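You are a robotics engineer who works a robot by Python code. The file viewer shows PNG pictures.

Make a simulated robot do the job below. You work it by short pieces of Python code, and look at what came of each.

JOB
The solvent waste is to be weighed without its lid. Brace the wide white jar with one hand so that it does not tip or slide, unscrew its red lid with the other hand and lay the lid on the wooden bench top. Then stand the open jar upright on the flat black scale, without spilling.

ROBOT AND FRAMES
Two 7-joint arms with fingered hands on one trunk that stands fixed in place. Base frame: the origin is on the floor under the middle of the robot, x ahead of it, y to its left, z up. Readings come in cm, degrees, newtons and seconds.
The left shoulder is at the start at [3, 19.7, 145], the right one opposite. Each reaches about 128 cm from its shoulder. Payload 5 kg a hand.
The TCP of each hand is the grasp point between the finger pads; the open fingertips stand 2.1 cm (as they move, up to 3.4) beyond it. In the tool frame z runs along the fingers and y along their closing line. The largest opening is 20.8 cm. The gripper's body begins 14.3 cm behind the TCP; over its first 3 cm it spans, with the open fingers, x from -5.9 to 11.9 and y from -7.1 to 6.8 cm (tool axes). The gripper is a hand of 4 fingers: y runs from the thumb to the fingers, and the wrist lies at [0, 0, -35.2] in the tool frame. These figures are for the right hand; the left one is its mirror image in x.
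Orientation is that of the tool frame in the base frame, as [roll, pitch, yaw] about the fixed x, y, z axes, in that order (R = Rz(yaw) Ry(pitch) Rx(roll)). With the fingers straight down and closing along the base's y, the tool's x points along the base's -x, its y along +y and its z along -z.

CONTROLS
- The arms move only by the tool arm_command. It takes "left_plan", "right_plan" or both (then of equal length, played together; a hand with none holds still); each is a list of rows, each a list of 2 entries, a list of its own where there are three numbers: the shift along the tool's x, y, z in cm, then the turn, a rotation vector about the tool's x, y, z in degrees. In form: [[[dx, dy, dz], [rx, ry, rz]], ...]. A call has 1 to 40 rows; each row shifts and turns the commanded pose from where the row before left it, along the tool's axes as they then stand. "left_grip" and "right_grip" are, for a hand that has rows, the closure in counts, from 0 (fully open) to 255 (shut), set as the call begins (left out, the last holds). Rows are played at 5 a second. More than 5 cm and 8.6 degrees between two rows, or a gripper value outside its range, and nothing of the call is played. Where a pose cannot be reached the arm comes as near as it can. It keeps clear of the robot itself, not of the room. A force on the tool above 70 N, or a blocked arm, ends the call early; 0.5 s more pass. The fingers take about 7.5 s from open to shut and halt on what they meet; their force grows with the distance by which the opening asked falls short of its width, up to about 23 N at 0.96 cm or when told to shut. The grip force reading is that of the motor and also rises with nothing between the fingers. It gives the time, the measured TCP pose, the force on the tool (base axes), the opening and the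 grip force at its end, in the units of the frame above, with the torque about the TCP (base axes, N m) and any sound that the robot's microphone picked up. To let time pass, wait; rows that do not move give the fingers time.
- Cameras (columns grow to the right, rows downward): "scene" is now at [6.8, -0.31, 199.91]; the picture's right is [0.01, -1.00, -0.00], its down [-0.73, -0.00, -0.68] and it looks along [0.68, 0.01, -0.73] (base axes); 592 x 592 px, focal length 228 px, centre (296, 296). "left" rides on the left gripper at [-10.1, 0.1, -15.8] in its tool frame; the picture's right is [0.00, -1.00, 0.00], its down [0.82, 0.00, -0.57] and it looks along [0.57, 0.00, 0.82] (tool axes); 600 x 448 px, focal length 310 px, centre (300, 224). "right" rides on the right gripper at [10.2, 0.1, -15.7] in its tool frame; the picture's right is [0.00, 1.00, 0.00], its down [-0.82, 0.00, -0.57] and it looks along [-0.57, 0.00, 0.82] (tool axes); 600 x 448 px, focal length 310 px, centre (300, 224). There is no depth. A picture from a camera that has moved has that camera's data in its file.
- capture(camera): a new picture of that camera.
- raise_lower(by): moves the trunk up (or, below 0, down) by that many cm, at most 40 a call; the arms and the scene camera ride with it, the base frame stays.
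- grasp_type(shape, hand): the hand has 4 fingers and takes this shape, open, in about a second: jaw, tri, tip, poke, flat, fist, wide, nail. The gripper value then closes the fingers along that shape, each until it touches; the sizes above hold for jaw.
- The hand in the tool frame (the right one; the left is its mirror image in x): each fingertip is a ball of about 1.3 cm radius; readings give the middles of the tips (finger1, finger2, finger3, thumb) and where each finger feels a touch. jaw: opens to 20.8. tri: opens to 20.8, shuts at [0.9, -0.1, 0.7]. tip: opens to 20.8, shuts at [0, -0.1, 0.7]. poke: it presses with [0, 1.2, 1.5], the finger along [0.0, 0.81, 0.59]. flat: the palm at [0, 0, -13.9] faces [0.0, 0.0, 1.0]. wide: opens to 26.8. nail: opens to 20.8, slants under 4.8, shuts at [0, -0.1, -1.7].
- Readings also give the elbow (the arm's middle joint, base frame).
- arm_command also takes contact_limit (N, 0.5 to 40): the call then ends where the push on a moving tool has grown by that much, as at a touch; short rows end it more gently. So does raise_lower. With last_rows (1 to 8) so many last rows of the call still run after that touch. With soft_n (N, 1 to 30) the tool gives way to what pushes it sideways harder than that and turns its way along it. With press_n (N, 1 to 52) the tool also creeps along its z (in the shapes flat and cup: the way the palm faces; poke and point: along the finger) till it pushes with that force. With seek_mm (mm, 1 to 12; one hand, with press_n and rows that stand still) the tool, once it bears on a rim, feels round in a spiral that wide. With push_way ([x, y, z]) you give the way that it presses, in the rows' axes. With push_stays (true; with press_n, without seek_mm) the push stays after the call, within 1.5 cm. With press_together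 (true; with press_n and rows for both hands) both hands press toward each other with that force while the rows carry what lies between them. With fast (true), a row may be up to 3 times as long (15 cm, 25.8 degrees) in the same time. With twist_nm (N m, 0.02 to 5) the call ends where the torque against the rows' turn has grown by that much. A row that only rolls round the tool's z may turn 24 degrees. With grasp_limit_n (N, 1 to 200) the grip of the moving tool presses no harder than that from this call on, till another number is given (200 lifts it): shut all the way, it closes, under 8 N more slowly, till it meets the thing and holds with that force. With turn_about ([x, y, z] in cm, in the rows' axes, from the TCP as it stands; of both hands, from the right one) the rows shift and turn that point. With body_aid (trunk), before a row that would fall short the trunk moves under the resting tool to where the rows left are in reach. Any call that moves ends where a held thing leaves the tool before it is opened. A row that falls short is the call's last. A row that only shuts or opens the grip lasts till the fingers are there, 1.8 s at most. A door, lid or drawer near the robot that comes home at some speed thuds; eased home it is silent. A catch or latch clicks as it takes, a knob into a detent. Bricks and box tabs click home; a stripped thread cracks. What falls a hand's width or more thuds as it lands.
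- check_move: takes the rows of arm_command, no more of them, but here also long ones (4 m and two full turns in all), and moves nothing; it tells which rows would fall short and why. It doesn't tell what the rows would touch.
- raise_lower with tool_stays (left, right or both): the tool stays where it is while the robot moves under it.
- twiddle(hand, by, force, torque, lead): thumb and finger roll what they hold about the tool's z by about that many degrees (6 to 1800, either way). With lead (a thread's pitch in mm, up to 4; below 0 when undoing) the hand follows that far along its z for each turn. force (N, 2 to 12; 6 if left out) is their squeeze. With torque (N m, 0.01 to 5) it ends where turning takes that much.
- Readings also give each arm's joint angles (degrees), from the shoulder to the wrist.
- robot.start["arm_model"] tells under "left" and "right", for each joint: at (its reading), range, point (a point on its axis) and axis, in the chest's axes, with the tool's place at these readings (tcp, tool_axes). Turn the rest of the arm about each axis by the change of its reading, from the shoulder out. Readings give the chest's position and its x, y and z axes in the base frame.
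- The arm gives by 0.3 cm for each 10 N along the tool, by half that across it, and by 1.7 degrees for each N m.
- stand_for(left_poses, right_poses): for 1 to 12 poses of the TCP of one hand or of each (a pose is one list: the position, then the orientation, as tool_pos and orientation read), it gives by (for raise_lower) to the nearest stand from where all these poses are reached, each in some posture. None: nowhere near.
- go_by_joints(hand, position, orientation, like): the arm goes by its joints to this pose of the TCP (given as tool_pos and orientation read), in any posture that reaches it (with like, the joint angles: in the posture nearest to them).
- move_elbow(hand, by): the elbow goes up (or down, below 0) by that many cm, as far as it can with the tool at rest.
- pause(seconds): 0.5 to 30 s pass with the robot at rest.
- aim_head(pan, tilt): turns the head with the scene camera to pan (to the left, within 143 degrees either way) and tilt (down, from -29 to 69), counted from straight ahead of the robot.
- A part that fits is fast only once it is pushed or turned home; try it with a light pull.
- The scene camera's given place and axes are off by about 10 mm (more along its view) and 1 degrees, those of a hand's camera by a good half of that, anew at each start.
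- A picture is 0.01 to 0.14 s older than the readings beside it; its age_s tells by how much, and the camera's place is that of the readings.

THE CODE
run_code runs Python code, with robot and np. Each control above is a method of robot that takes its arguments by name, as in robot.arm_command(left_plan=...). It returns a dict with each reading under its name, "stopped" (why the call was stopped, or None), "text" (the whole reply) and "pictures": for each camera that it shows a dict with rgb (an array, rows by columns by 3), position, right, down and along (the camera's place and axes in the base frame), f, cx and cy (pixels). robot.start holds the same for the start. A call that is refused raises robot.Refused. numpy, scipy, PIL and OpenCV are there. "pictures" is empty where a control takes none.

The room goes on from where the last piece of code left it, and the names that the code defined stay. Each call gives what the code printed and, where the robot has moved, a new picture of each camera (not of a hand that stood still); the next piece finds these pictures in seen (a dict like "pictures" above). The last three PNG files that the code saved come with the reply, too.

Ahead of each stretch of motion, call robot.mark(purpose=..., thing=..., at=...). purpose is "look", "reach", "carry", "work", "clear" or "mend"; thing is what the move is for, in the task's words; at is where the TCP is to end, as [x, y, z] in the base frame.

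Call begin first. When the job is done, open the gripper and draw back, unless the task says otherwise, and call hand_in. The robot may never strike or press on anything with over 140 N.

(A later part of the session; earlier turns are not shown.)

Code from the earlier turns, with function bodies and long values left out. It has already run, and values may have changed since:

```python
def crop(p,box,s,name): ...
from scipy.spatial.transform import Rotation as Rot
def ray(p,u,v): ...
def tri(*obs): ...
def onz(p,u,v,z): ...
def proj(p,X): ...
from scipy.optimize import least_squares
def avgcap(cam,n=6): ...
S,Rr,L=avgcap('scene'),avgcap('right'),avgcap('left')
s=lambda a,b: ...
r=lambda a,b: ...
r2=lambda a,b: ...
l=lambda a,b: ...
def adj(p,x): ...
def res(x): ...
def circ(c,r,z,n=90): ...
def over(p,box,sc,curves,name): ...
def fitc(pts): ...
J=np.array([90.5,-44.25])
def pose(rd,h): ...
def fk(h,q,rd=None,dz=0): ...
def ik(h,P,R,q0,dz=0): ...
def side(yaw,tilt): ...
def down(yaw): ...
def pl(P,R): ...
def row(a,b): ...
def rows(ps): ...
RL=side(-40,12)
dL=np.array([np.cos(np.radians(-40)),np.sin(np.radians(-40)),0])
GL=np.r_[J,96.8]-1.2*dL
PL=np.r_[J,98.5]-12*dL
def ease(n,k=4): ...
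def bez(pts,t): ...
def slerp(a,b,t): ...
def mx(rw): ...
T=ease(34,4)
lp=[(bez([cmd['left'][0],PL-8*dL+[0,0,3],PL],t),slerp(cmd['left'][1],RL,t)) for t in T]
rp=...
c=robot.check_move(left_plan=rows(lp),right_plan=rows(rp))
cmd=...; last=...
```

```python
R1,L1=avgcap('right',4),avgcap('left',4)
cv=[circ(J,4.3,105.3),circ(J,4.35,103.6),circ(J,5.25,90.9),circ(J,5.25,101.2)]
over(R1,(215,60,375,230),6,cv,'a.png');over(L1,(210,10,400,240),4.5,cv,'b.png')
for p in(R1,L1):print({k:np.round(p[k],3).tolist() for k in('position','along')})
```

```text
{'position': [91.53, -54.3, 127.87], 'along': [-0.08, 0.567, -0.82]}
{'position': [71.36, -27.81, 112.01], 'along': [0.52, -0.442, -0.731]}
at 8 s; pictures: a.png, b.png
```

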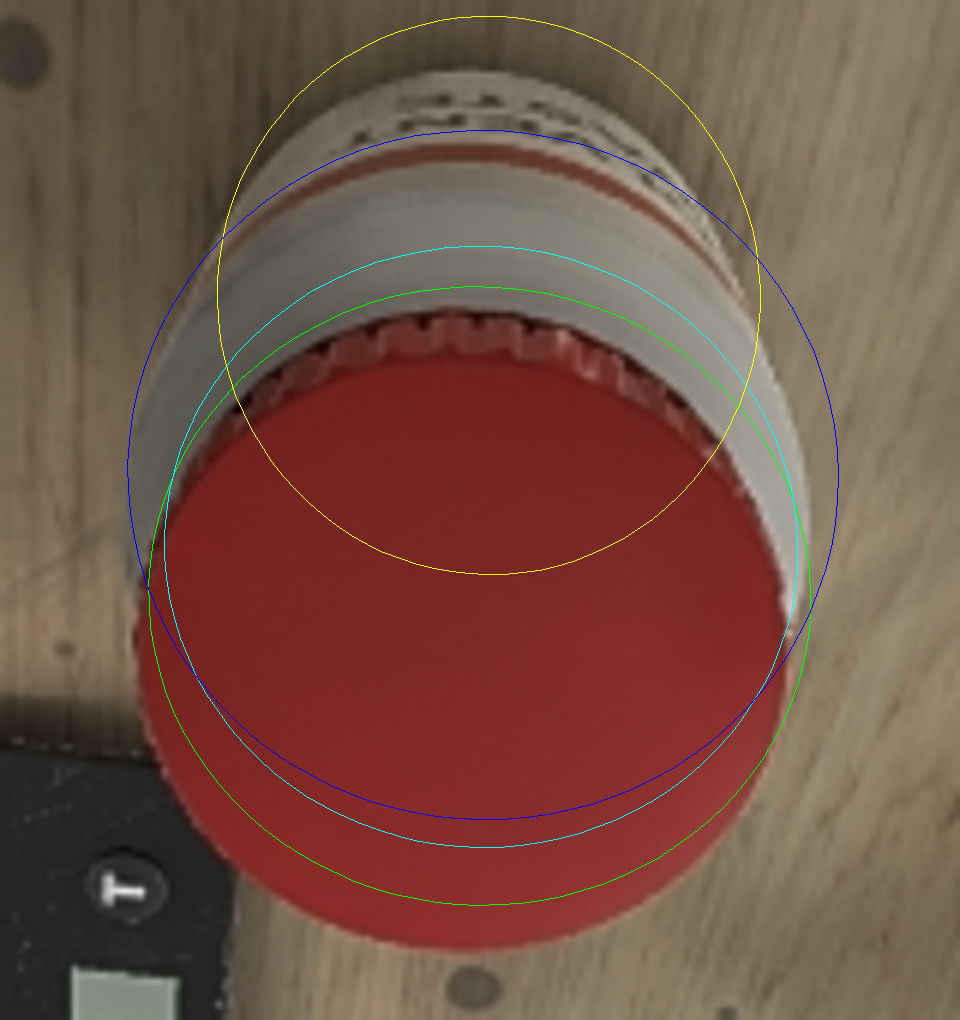

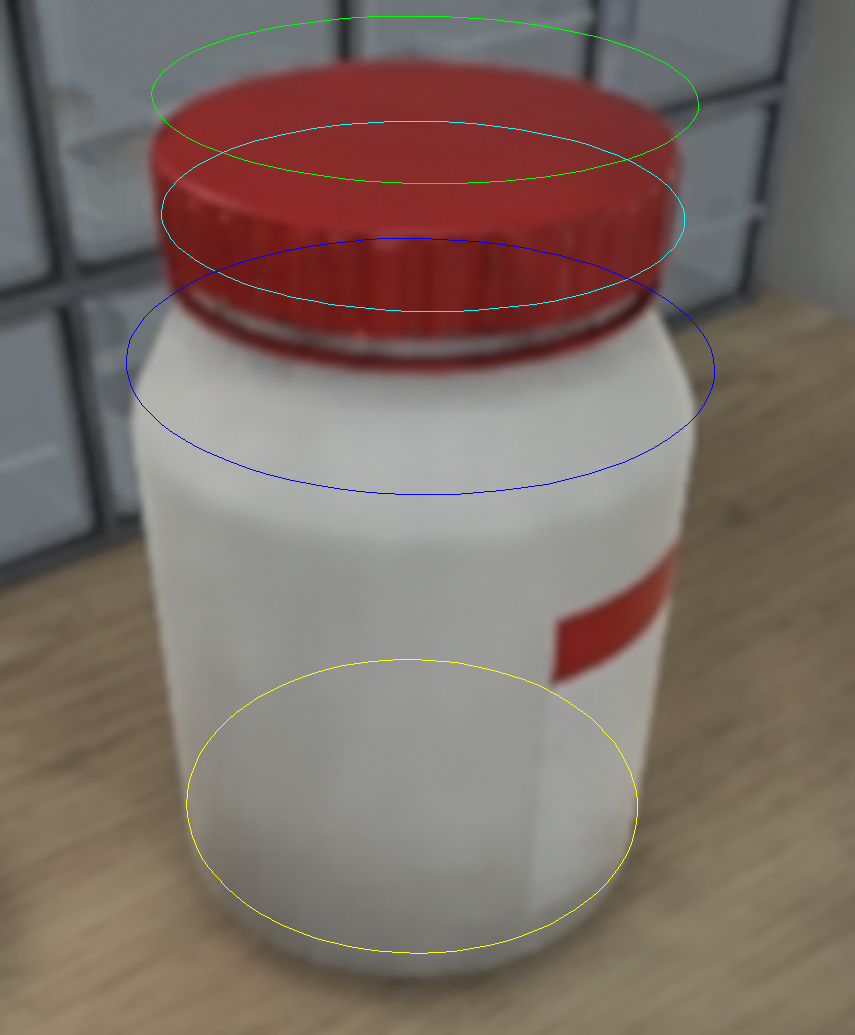

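```python
def tipsW(rd,h):
    p,R=pose(rd,h);return p+R.apply(np.array(rd[h+'_fingertips']))
def ball(p,c,r=1.3):
    d=c-np.array(p['position']);d/=np.linalg.norm(d);a=np.cross(d,[0.3,0.2,1]);a/=np.linalg.norm(a);b=np.cross(d,a);t=np.linspace(0,2*np.pi,60)[:,None];return c+r*(a*np.cos(t)+b*np.sin(t))
rd1=last
tp=np.r_[tipsW(last,'right'),tipsW(last,'left')]
over(R1,(130,50,470,370),3.2,[ball(R1,c) for c in tp],'a.png')
over(L1,(90,110,290,440),3.2,[ball(L1,c) for c in tp[4:]],'b.png')
over(L1,(360,100,560,300),4,[ball(L1,c) for c in tp[4:]],'c.png')
```

```text
at 8 s; pictures: a.png, b.png, c.png
```

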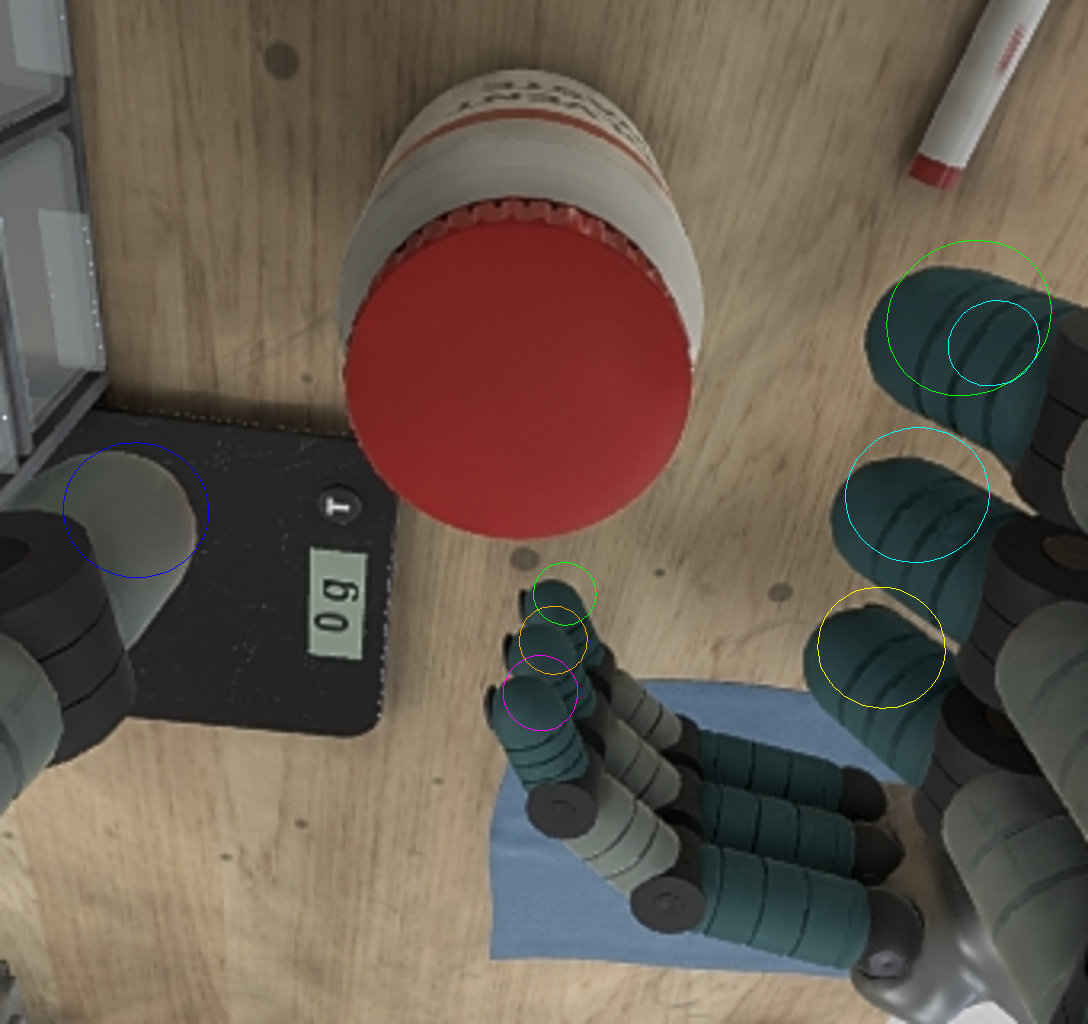

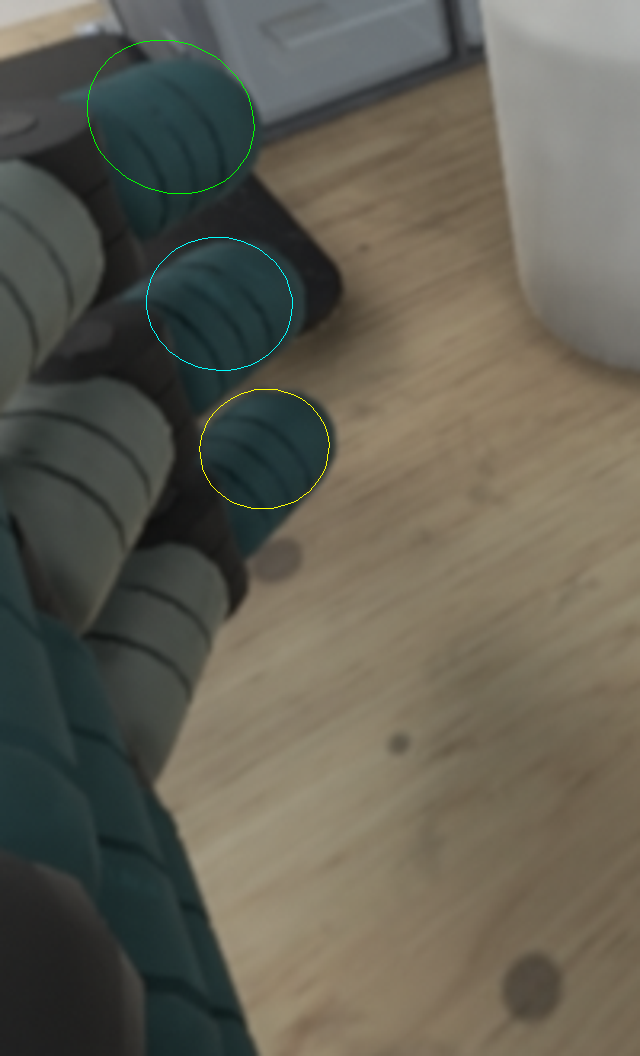

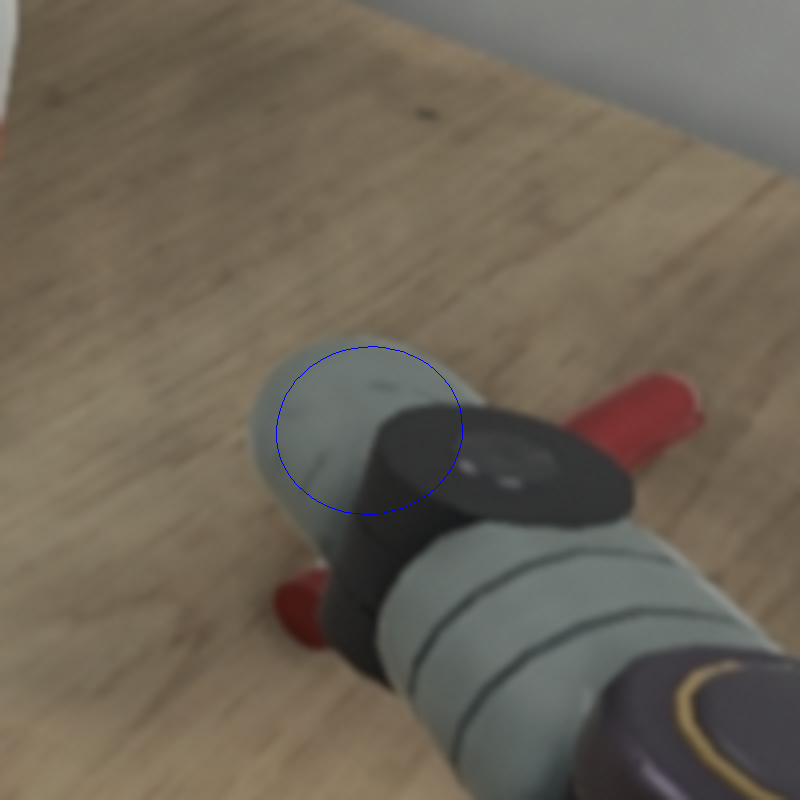

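```python
V={'S':S,'R':Rr,'L':L,'R1':R1,'L1':L1};mount={'S':0,'R':1,'L':2,'R1':1,'L1':2}
def adjc(p,x):
    q=dict(p);B=np.c_[p['right'],p['down'],p['along']];q['position']=np.array(p['position'])+B@x[:3]
    B=B@Rot.from_rotvec(np.radians(x[3:6])).as_matrix();q['right'],q['down'],q['along']=B.T;return q
ra=lambda a,b:('R1',130+a/3.2,50+b/3.2)
rb=lambda a,b:('R1',215+a/6,60+b/6)
la=lambda a,b:('L1',90+a/3.2,110+b/3.2)
lb=lambda a,b:('L1',210+a/4.5,10+b/4.5)
lc=lambda a,b:('L1',360+a/4,100+b/4)
r9=lambda a,b:('R',325+a/9,275+b/9)
feats=[(1,[l(472,663),s(346,800)]),(1,[l(154,661),s(169,797)]),(1,[l(616,510),s(386,722)]),(1,[l(756,334),s(411,653),ra(780,592),la(532,987)]),
(1,[l(873,664),s(568,803),r2(907,183)]),(0,[l(1015,648),r2(873,287),s(597,748)]),(1,[s(396,544),r(780,258),ra(524,559),la(276,560)]),
(1,[s(1017,843),r2(69,125)]),(0,[s(418,467),r(680,423),ra(338,506)]),(0,[s(618,650),r2(711,453),ra(930,181),lc(300,617)]),(0,[s(776,668),r2(449,428)]),
(1,[s(92,783),l(10,641)]),(1,[s(360,771),l(523,622)]),(1,[s(85,557),('L',296,5),ra(490,959)]),
(1,[l(829,163),ra(659,573),la(399,743)]),(1,[r2(283,584),lc(427,114)]),(1,[ra(307,378),la(364,247)]),(0,[r9(494,385),lb(557,622)]),(0,[r9(480,326),lb(553,685)])]
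dd=lambda v,k,du,dv,sc:(v,tp[k],proj(V[v],tp[k])+np.array([du,dv])/sc)
known=[dd('R1',0,-22,25,3.2),dd('R1',1,-14,28,3.2),dd('R1',2,-14,16,3.2),dd('R1',3,-24,18,3.2),dd('R1',4,-12,19,3.2),dd('R1',5,-9,17,3.2),dd('R1',6,-12,16,3.2),dd('L1',4,5,18,3.2),dd('L1',5,13,1,3.2),dd('L1',6,6,1,3.2),dd('L1',7,-13,0,4)]
lid=[r9(a,b) for a,b in[(500,694),(620,712),(703,800),(640,895),(440,946),(300,915),(247,840),(350,728)]]+[rb(a,b) for a,b in[(465,353),(135,650),(789,660),(470,952),(236,870),(690,874),(245,428),(700,445)]]+[lb(a,b) for a,b in[(410,59),(151,152),(682,160),(420,236),(250,84),(580,82),(260,213)]]
X0=np.array([tri(*[(V[c],u,v) for c,u,v in o])[0] for f,o in feats])
def res(x):
    C={k:adjc(p,x[6*mount[k]:6*mount[k]+6]) for k,p in V.items()};zb=x[18];cx,cy,cz,cr=x[19:23];X=x[23:].reshape(-1,3);e=[]
    for (f,o),P in zip(feats,X):
        for c,u,v in o:e+=list((proj(C[c],P)-[u,v])/0.6)
        if f:e.append((P[2]-zb)/0.1)
    for c,P,uv in known:e+=list((proj(C[c],P)-uv)/2)
    for c,u,v in lid:e.append((np.linalg.norm(onz(C[c],u,v,cz)[:2]-[cx,cy])-cr)/0.12)
    e+=list(x[0:3]/0.8)+list(x[3:6]/0.7)+list(x[6:9]/0.45)+list(x[9:12]/0.45)+list(x[12:15]/0.45)+list(x[15:18]/0.45)
    return np.array(e)
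sol=least_squares(res,np.r_[np.zeros(18),90.1,90.5,-44,105,4.3,X0.ravel()])
x=sol.x;sd=np.sqrt(np.diag(np.linalg.inv(sol.jac.T@sol.jac)))
print(np.round(x[:18].reshape(3,6),2),sol.cost);print(np.round(x[18:23],2),np.round(sd[18:23],2));print(np.round(x[23:].reshape(-1,3),1))
CAL={'scene':x[:6].copy(),'right':x[6:12].copy(),'left':x[12:18].copy()}
J=x[19:21].copy();ZT=x[21];ZB=x[18];RLID=x[22]
cv=[circ(J,RLID,ZT),circ(J,RLID,ZT-1.5),circ(J,5.2,ZB+0.8),circ(J,5.2,ZT-4)]
over(adjc(R1,CAL['right']),(215,60,375,230),6,cv,'a.png');over(adjc(L1,CAL['left']),(210,10,400,240),4.5,cv,'b.png')
```

```text
[[ 0.06  0.13  0.07 -0.51 -0.3  -0.37]
 [ 0.12 -0.43  0.26  0.1   0.74  0.17]
 [ 0.14  0.06 -0.67  0.27 -0.23  0.1 ]] 21.39583632873526
[ 90.2   90.19 -43.92 105.19   4.27] [0.09 0.07 0.06 0.05 0.03]
[[ 61.1 -20.8  90.2]
 [ 61.2  -5.7  90.2]
 [ 68.6 -25.2  90.2]
 [ 75.9 -28.4  90.2]
 [ 61.  -39.8  90.2]
 [ 64.  -41.9  94.2]
 [ 88.1 -28.7  90.2]
 [ 58.  -76.6  90.2]
 [ 96.3 -31.7  92.1]
 [ 76.1 -47.4  91. ]
 [ 73.4 -60.8  91.9]
 [ 62.3   1.1  90.2]
 [ 63.3 -22.6  90.2]
 [ 86.2   2.1  90.3]
 [ 81.8 -28.8  90.2]
 [ 86.3 -71.   90.1]
 [ 98.  -36.4  90.2]
 [ 85.1 -42.9  99. ]
 [ 85.1 -42.9  97.7]]
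at 8 s; pictures: a.png, b.png
```

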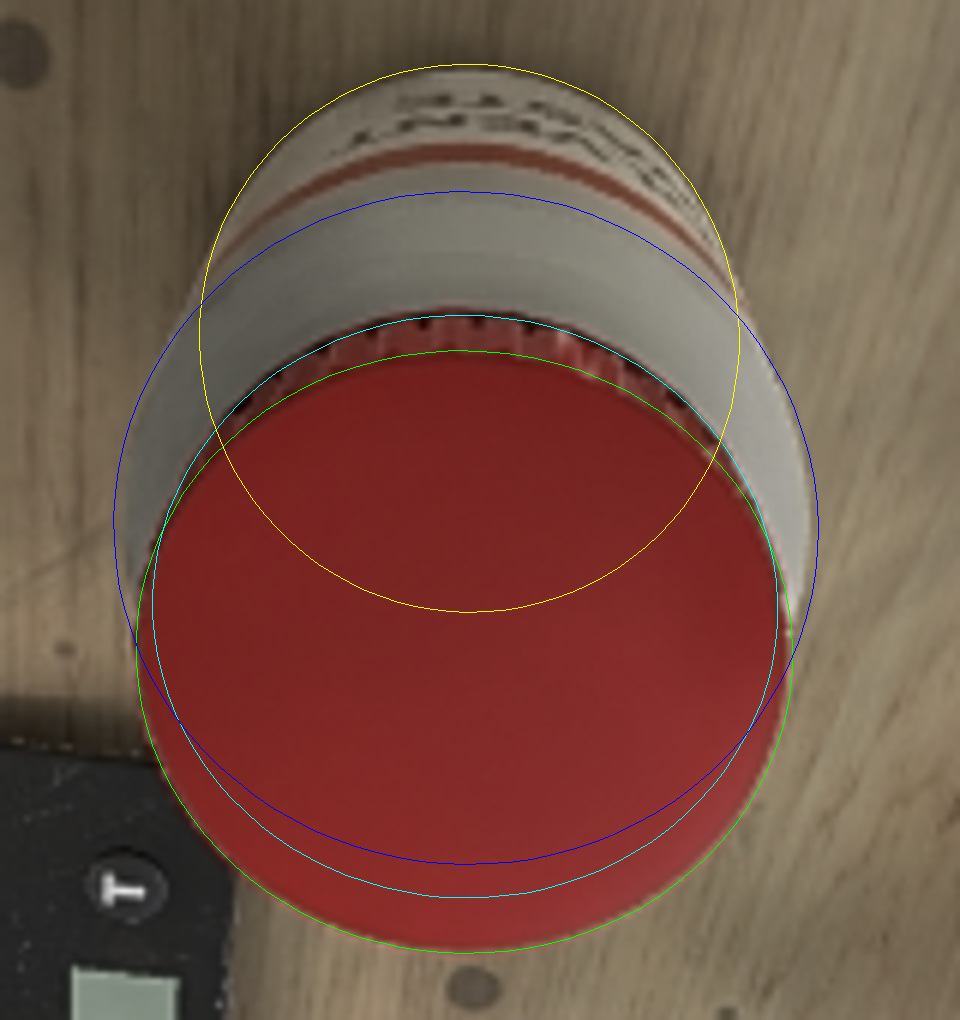

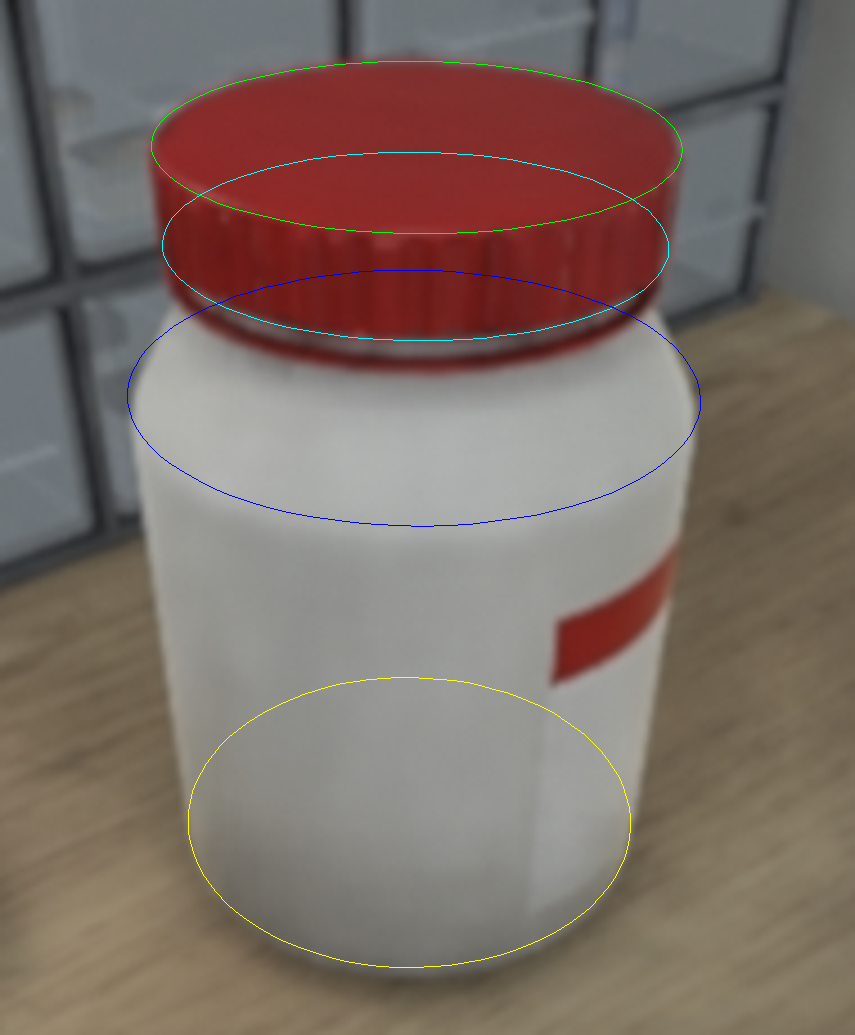

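```python
R1a,L1a,Sa=adjc(R1,CAL['right']),adjc(L1,CAL['left']),adjc(S,CAL['scene']);Ra=adjc(Rr,CAL['right'])
p,R=pose(last,'left')
for a,b in[(560,808),(667,905),(885,962)]:
    o,d=ray(R1a,*ra(a,b)[1:]);o=R.inv().apply(o-p);d=R.inv().apply(d);print(np.round(o+d*(-5.1-o[0])/d[0],1))
nL=np.array([-dL[1],dL[0],0])
for q in[onz(L1a,*la(a,b)[1:],92.0) for a,b in[(250,178),(330,268),(338,285),(325,303)]]+[onz(R1a,*ra(a,b)[1:],92.0) for a,b in[(110,408),(350,437),(396,510),(383,700),(340,736),(135,716),(310,550),(309,655)]]:
    print(np.round(q,1),round((q[:2]-J)@dL[:2],1),round((q[:2]-J)@nL[:2],1))
print([np.round(onz(Sa,315+a/13,275+b/13,92),1) for a,b in[(133,143),(450,143),(512,458),(160,458)]],onz(Ra,*r(715,662)[1:],92))
print('cab',onz(R1a,*ra(106,390)[1:],90.2),onz(R1a,*ra(80,100)[1:],90.2))
```

```text
[-5.1  9.9 -2.4]
[-5.1  9.7 -7.9]
[ -5.1   4.9 -14.4]
[101.6 -34.4  92. ] 2.6 14.6
[ 95.6 -34.4  92. ] -2.0 10.7
[ 94.7 -34.2  92. ] -2.8 10.3
[ 94.2 -33.6  92. ] -3.6 10.5
[105.3 -34.9  92. ] 5.8 16.6
[ 96.  -34.9  92. ] -1.4 10.6
[ 93.9 -31.7  92. ] -5.0 11.8
[ 93.9 -20.8  92. ] -12.0 20.1
[ 95.9 -18.1  92. ] -12.2 23.5
[105.8 -18.2  92. ] -4.6 29.8
[ 97.5 -29.2  92. ] -3.9 16.0
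[ 97.5 -23.2  92. ] -7.7 20.6
[array([115.6, -18.2,  92. ]), array([115.8, -34.6,  92. ]), array([ 94.9, -34.4,  92. ]), array([ 94.6, -18. ,  92. ])] [115.51722926 -25.88607608  92.        ]
cab [106.07641665 -34.73801327  90.2       ] [105.80774681 -45.7693836   90.2       ]
at 8 s; pictures: none, as the robot has not moved
```

```python
Z=[[0,0,0],[0,0,0]]
def path(h,ctrl,R,n,k=3):
    p0,R0=pose(last,h);return [(bez([p0]+list(ctrl),t),slerp(R0,R,t)) for t in ease(n,k)]
def fl(P):return [round(float(v),2) for v in P]
GL=np.r_[J,96.9]-0.5*dL
lp=path('left',[GL-5*dL+[0,0,0.4],GL],RL,10)
robot.mark(purpose='reach',thing='wide white jar',at=fl(GL))
last=robot.arm_command(left_plan=rows(lp),left_grip=100)
print(last['stopped'],last['left_tool_pos'],last['left_ft_force'],last['left_grip_width'])
if not last['stopped'] and np.linalg.norm(last['left_ft_force'])<3:
    last=robot.arm_command(left_plan=[Z],left_grip=255)
print(last['text'])
```

```text
None [89.7, -43.65, 96.77] [-1.4, 0.5, 1.0] 12.53
clock: 13.1
left_tool_pos: [89.74, -43.68, 96.8]
left_orientation: [-179.7, 78.1, 140.1]
left_ft_force: [0.6, -0.4, 0.5]
left_mean force: [0.28, -0.03, -0.15]
left_moment: [-0.01, 0.01, -0.01]
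left_grip_width: 9.56
left_grip_force: 23.1
left_shape: jaw
left_fingertips: [[-3.71, 5.92, 0.78], [-0.01, 6.11, 0.8], [3.68, 5.9, 0.84], [0.03, -6.41, 0.5]]
left_touch: [[-3.58, 4.88, 0.45], [0.03, 4.93, 0.59], [3.65, 4.94, 1.0], [0.0, -5.28, 0.34]]
left_joint angles: [-38.6, 102.7, -26.1, 62.6, -2.4, -51.1, 101.8]
left_elbow: [40.16, -10.29, 141.43]
right_tool_pos: [90.4, -44.15, 112.33]
right_orientation: [179.8, 0.1, -81.8]
right_ft_force: [-0.1, 0.2, 0.6]
right_mean force: [0.01, -0.13, -0.03]
right_moment: [0.01, 0.0, -0.04]
right_grip_width: 12.27
right_grip_force: 0.1
right_shape: jaw
right_fingertips: [[3.69, 7.42, 0.76], [0.11, 7.32, 0.84], [-3.74, 7.37, 0.87], [-0.05, -7.7, 0.65]]
right_joint angles: [1.7, 70.1, -44.6, 36.8, 23.2, 74.0, 148.8]
right_elbow: [49.2, -28.37, 156.41]
left joints allow a turn about the tool's z of: [300.0, -150.0]
trunk travel left (down, up): [-30.7, 18.3]
chest position: [0.72, -0.4, 145.26]
chest axes: [[1.0, 0.0, -0.0052], [0.0, 1.0, 0.0026], [0.0052, -0.0026, 1.0]]
head pan, tilt: [0.4, 46.6]
at 13 s; pictures: scene, left
```

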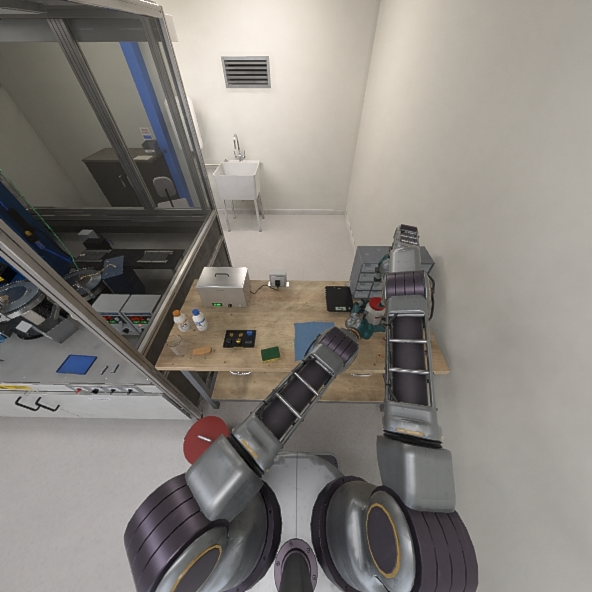

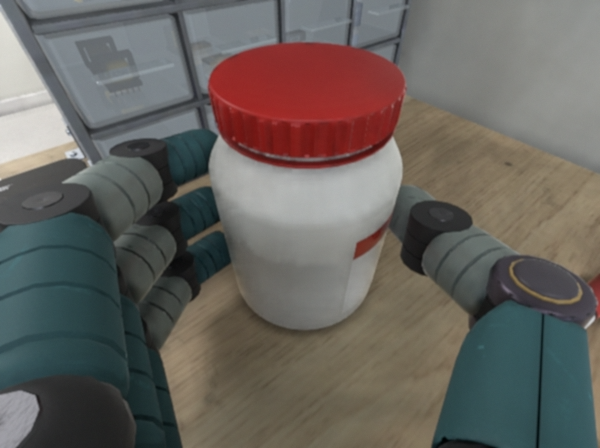

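```python
import cv2
R2,L2=adjc(avgcap('right',4),CAL['right']),adjc(avgcap('left',4),CAL['left'])
def redc(p,seed):
    a=np.asarray(p['rgb'],float);m=((a[...,0]>1.7*a[...,1])&(a[...,0]>1.7*a[...,2])&(a[...,0]>35)).astype('uint8')
    n,lab=cv2.connectedComponents(m);m=(lab==lab[seed[1],seed[0]]).astype('uint8')
    return max(cv2.findContours(m,cv2.RETR_EXTERNAL,cv2.CHAIN_APPROX_NONE)[0],key=len)[:,0,:]+0.5
for p,seed,f in[(R1a,(292,170),lambda c:c[:,1]>165),(R2,(292,170),lambda c:c[:,1]>165),(L1a,(300,42),lambda c:c[:,1]<46),(L2,(305,80),lambda c:c[:,1]<82)]:
    c=redc(p,seed);c=c[f(c)];print(fitc([onz(p,u,v,ZT) for u,v in c]))
p,R=pose(last,'left');t=np.array(last['left_touch']);print(p+R.apply((t[1]+t[3])/2))
gripL=(p.copy(),R)
cv=[circ(J,RLID,ZT),circ(J,RLID,ZT-1.5),circ(J,5.15,ZB+0.8),circ(J,5.15,ZT-4)]
over(R2,(180,30,440,300),3.5,cv,'a.png');over(L2,(170,20,450,350),3,cv,'b.png')
```

```text
(array([ 90.25, -43.93]), np.float64(4.21))
(array([ 90.  , -43.95]), np.float64(4.2))
(array([ 90.11, -43.81]), np.float64(4.14))
(array([ 90.17, -44.43]), np.float64(4.32))
[ 89.97218585 -44.10542059  96.68962768]
at 13 s; pictures: a.png, b.png
```

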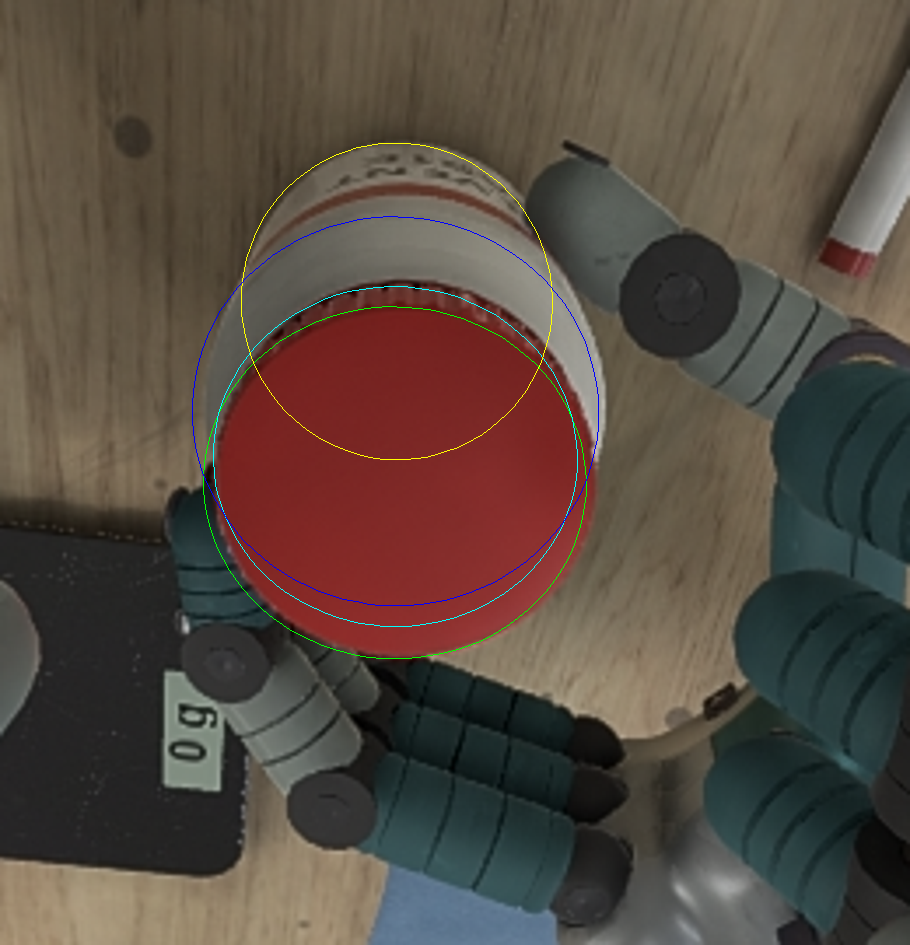

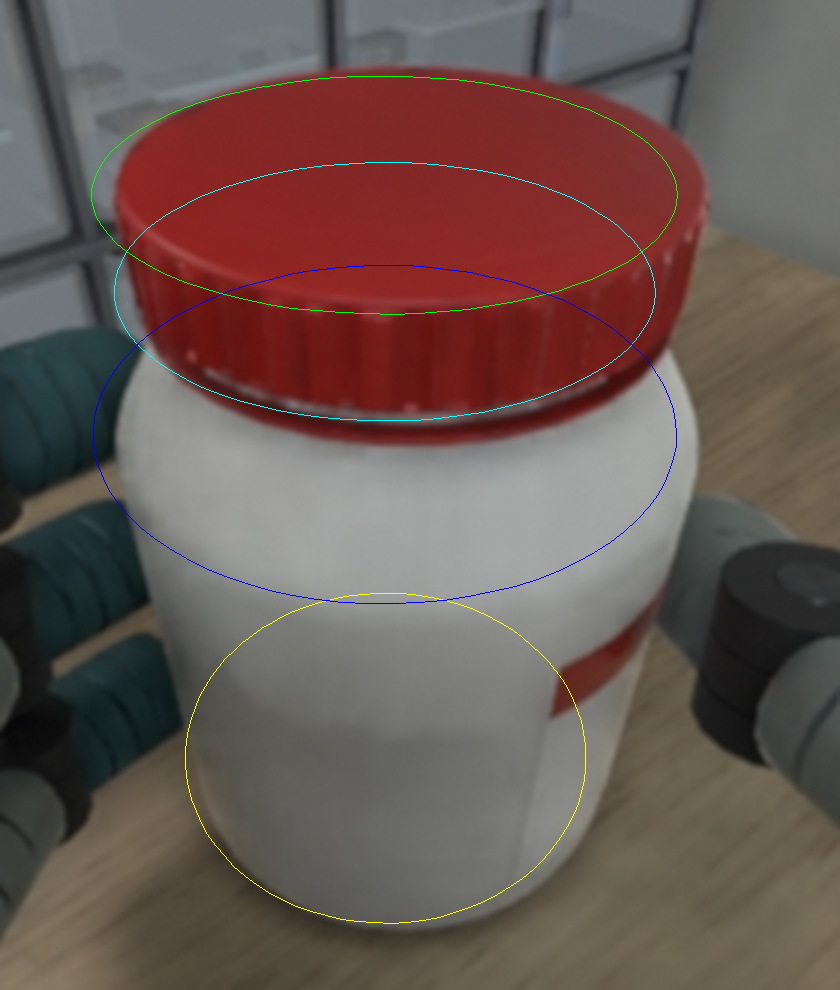

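```python
J=np.array([90.0,-44.0])
def brief(rd):
    print('stopped',rd['stopped'],'t',rd['clock'])
    for h in('left','right'):
        print(h,rd[h+'_tool_pos'],rd[h+'_orientation'],'F',rd.get(h+'_mean force',rd[h+'_ft_force']),'M',rd[h+'_moment'],'w',rd[h+'_grip_width'],rd[h+'_grip_force'],'j7',rd[h+'_joint angles'][6])
        print('   touch',rd.get(h+'_touch'))
    for ln in rd['text'].split('\n'):
        if not ln.startswith(('left','right','clock','trunk','chest','head')):print('>>',ln)
GR=np.array([89.88,-44.02,105.15])
rp=path('right',[GR+[0,0,3],GR],down(-88),8)
robot.mark(purpose='reach',thing='red lid',at=fl(GR))
last=robot.arm_command(right_plan=rows(rp),right_grip=118);brief(last)
```

```text
stopped None t 15.1
left [89.75, -43.65, 96.79] [-179.7, 78.1, 140.1] F [0.0, -0.1, 0.5] M [0.01, 0.04, -0.01] w 9.56 22.8 j7 101.8
   touch [[-3.66, 4.91, 0.51], [-0.05, 5.01, 0.65], [3.68, 4.9, 0.99], [0.06, -5.29, 0.24]]
right [89.86, -44.03, 105.02] [-179.7, 0.1, -88.0] F [-0.4, -0.4, -0.1] M [0.0, 0.01, 0.0] w 11.13 0.0 j7 153.6
   touch None
at 15 s; pictures: scene, right
```

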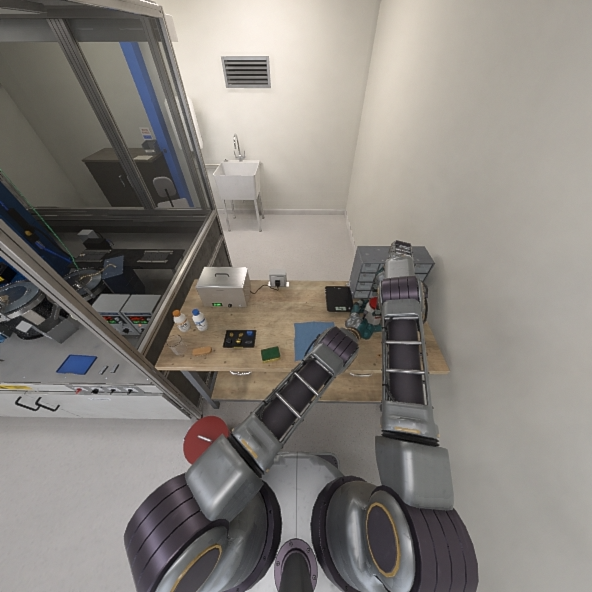

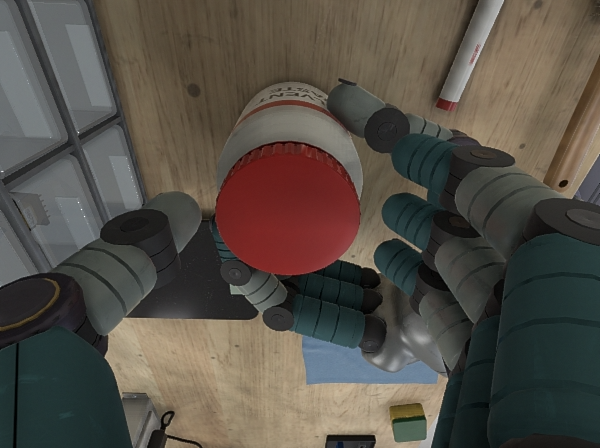

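```python
p3=adjc(seen['right'],CAL['right']);c=redc(p3,(290,210));print(fitc([onz(p3,u,v,ZT) for u,v in c[c[:,1]>208]]))
last=robot.arm_command(right_plan=[Z],right_grip=255);brief(last);print(last['right_fingertips'])
crop(robot.capture(camera='left')['pictures']['left'],(0,0,600,448),1.6,'a.png')
```

```text
(array([ 90.06, -43.77]), np.float64(4.2))
stopped None t 18.7
left [89.94, -43.72, 96.93] [-179.8, 78.2, 140.3] F [0.34, -0.12, 0.03] M [-0.03, -0.05, 0.01] w 9.56 23.1 j7 101.8
   touch [[-3.56, 4.9, 0.48], [0.04, 5.01, 0.55], [3.64, 4.94, 1.01], [-0.02, -5.36, 0.27]]
right [89.81, -43.96, 105.05] [-179.7, 0.1, -88.0] F [-0.26, -0.13, -0.06] M [0.02, 0.01, -0.02] w 6.96 23.0 j7 153.6
   touch [[2.92, 2.82, 0.75], [-0.01, 3.93, 0.77], [-2.9, 3.04, 0.88], [-0.04, -4.43, 0.54]]
[[3.73, 3.48, 0.86], [-0.01, 5.03, 0.85], [-3.84, 3.84, 0.88], [-0.03, -5.57, 0.48]]
at 19 s; pictures: scene, right, a.png
```

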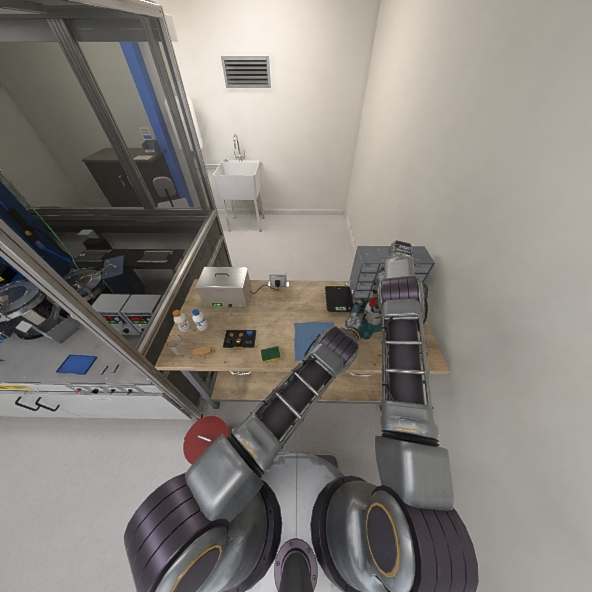

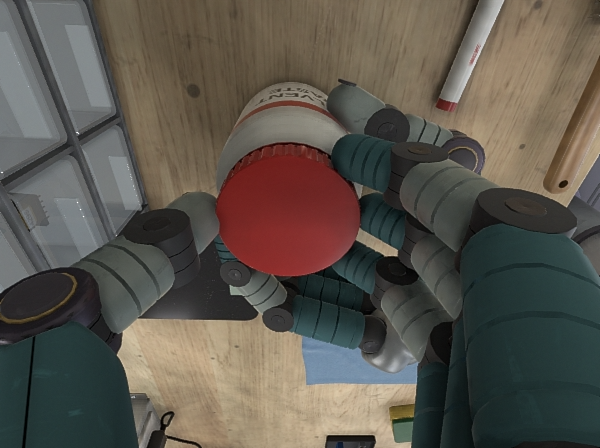

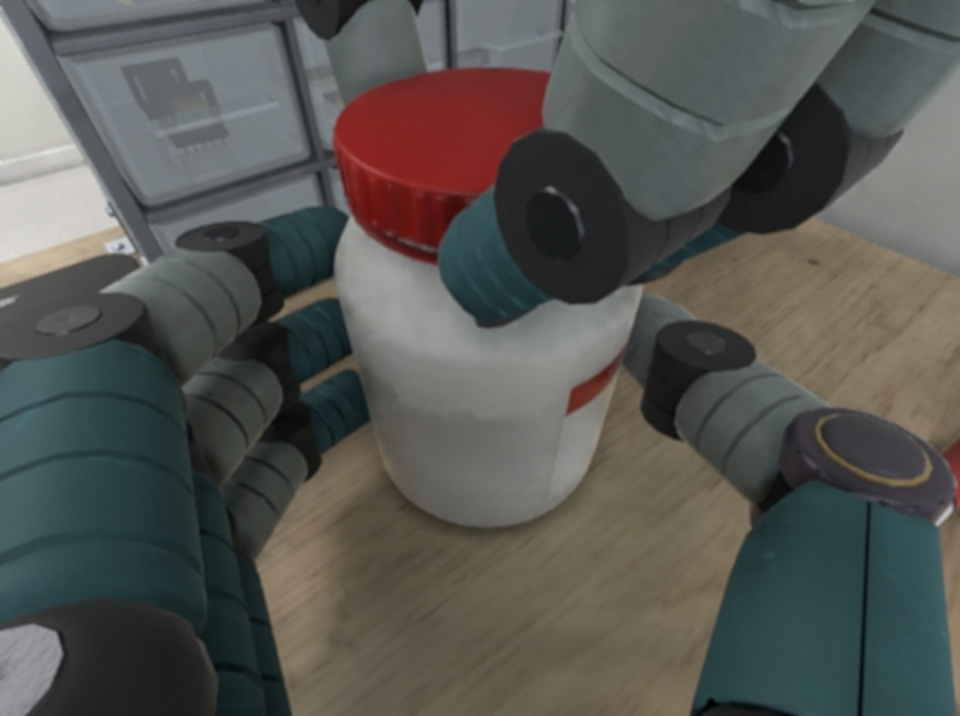

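```python
CL=[-0.1,-0.2,0.0]
def turn(steps,pitch=0.4,**kw):
    return robot.arm_command(right_plan=[[[0,0,-pitch*a/360],[0,0,-a]] for a in steps],turn_about=CL,**kw)
robot.mark(purpose='work',thing='red lid',at=fl(np.array(last['right_tool_pos'])+[0,0,0.3]))
last=turn([2,3,4,5,6,8,8,8,8,8],twist_nm=3);brief(last)
crop(robot.capture(camera='left')['pictures']['left'],(0,0,600,448),1.6,'a.png')
```

```text
stopped None t 21.1
left [89.95, -43.75, 96.94] [179.1, 78.2, 139.0] F [2.5, 0.7, 3.4] M [0.0, 0.13, 0.09] w 9.57 23.2 j7 101.7
   touch [[-3.63, 4.75, 0.47], [0.02, 5.04, 0.48], [3.65, 4.91, 0.97], [-0.03, -5.28, 0.3]]
right [89.99, -44.08, 105.05] [-179.9, -0.3, -27.7] F [-1.9, -0.7, -1.6] M [-0.05, 0.03, -0.07] w 6.92 22.7 j7 96.8
   touch [[2.91, 2.82, 0.84], [0.01, 4.05, 0.83], [-2.98, 3.11, 0.85], [0.06, -4.37, 0.45]]
at 21 s; pictures: scene, right, a.png
```

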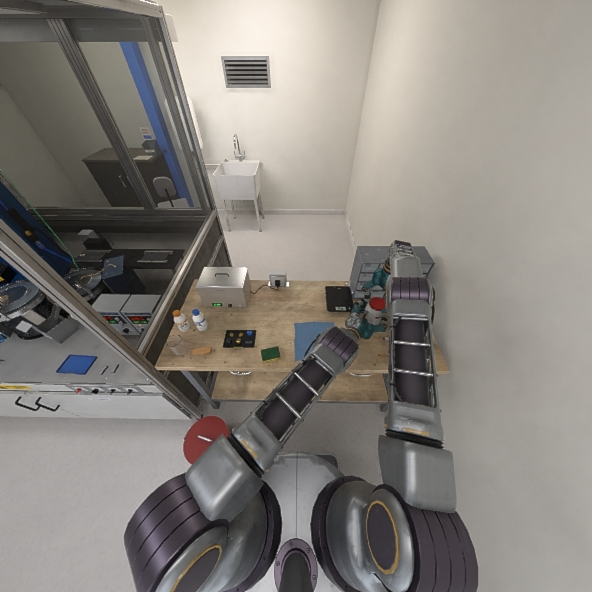

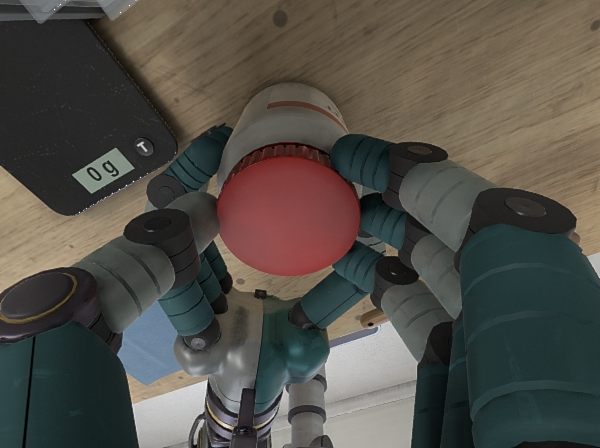

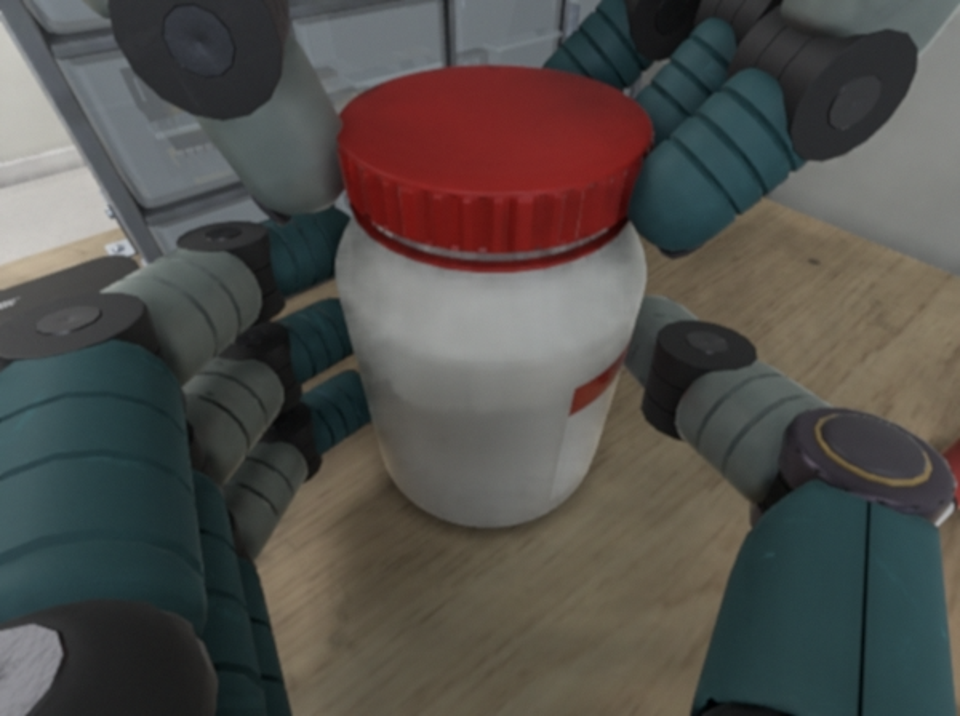

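```python
last=turn([8,12,15,15,15,15,15,15,12,8],pitch=0.35,twist_nm=1.5);brief(last)
crop(robot.capture(camera='left')['pictures']['left'],(0,0,600,448),1.6,'a.png')
```

```text
stopped None t 23.5
left [89.93, -43.63, 96.99] [-179.9, 78.0, 139.9] F [3.7, -0.3, 0.5] M [0.03, 0.3, 0.1] w 9.56 23.1 j7 101.9
   touch [[-3.61, 4.75, 0.55], [0.01, 5.07, 0.48], [3.69, 4.92, 1.0], [0.0, -5.2, 0.28]]
right [90.28, -43.91, 105.23] [-180.0, 0.1, 102.6] F [-3.6, 0.8, -0.8] M [0.01, -0.02, -0.1] w 6.92 22.9 j7 -26.0
   touch [[2.89, 2.67, 0.81], [0.05, 4.01, 0.81], [-2.99, 3.12, 0.93], [0.0, -4.41, 0.39]]
at 24 s; pictures: scene, right, a.png
```

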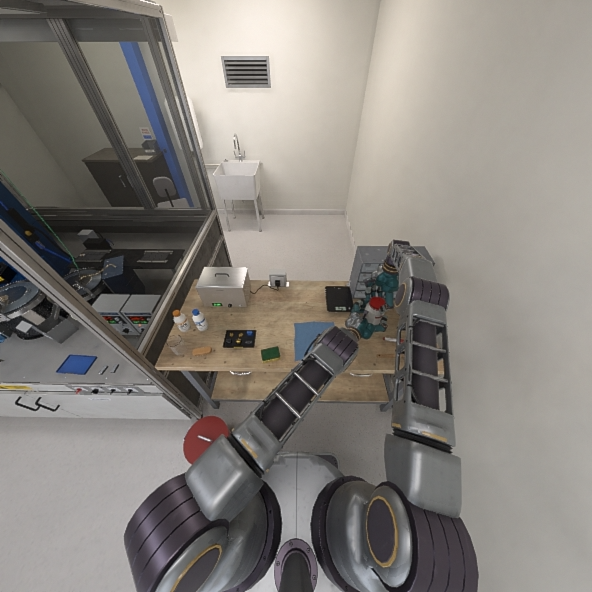

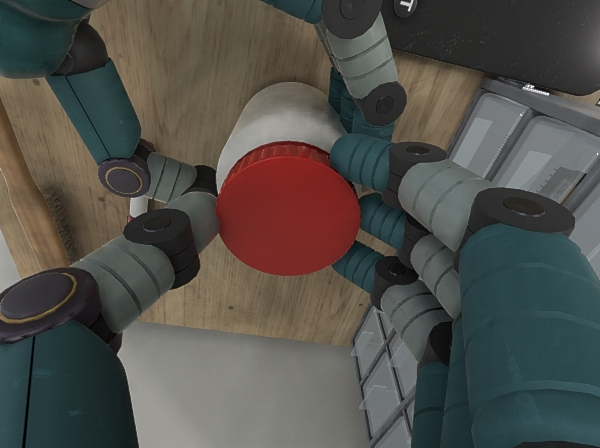

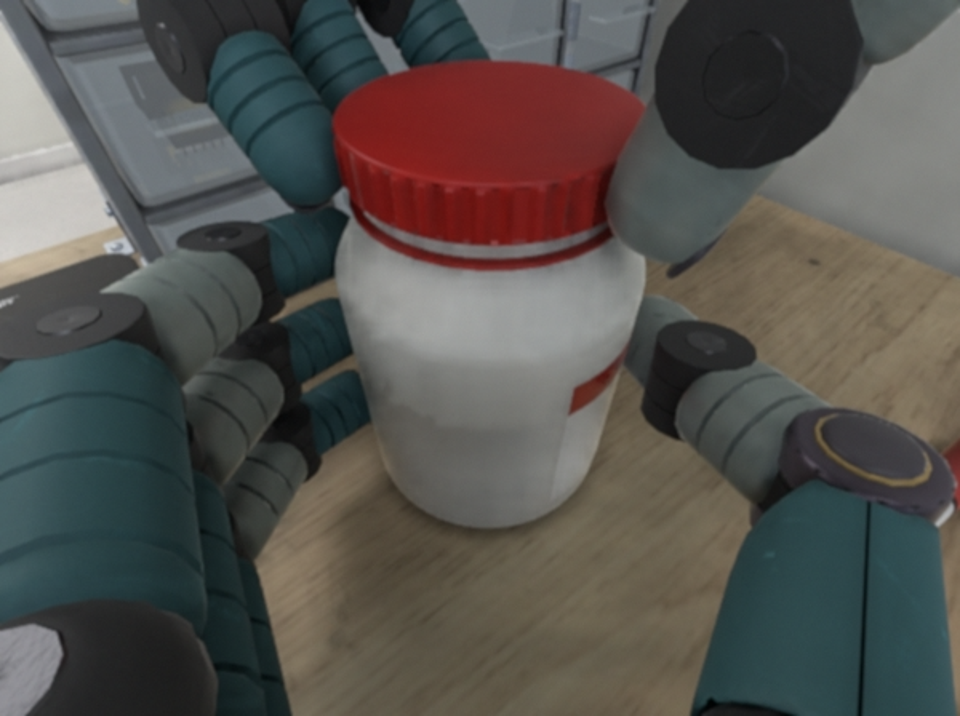

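```python
st=[8,12,15,15,15,15,15,15,15,12,8]
print(robot.check_move(right_plan=[[[0,0,-0.35*a/360],[0,0,-a]] for a in st])['text'])
last=turn(st,pitch=0.35,twist_nm=1.5);brief(last);print([l_ for l_ in last['text'].split('\n') if 'allow' in l_],last['right_joint angles'])
crop(robot.capture(camera='left')['pictures']['left'],(0,0,600,448),1.6,'a.png')
```

```text
every row is in reach
right fingertips at the last pose, as now bent (base frame): [[85.6, -45.9, 104.5], [85.5, -41.8, 104.5], [88.2, -38.9, 104.4], [95.4, -46.0, 104.9]]
stopped None t 26.2
left [89.75, -43.7, 96.95] [179.4, 78.0, 139.1] F [1.8, 0.0, -0.2] M [0.07, 0.23, 0.01] w 9.52 22.8 j7 101.9
   touch [[-3.56, 4.96, 0.46], [-0.04, 4.97, 0.54], [3.63, 4.9, 1.13], [0.12, -5.3, 0.24]]
right [89.83, -43.94, 105.4] [-179.9, -0.1, -113.1] F [-2.6, -0.8, -1.2] M [0.0, 0.02, 0.0] w 6.93 22.8 j7 -163.8
   touch [[2.92, 2.8, 0.81], [0.01, 4.09, 0.79], [-3.1, 3.1, 0.88], [0.01, -4.36, 0.52]]
["right joints allow a turn about the tool's z of: [360.0, -10.0]"] [16.8, 68.1, 4.0, 39.8, -25.1, 68.2, -163.8]
at 26 s; pictures: scene, right, a.png
```

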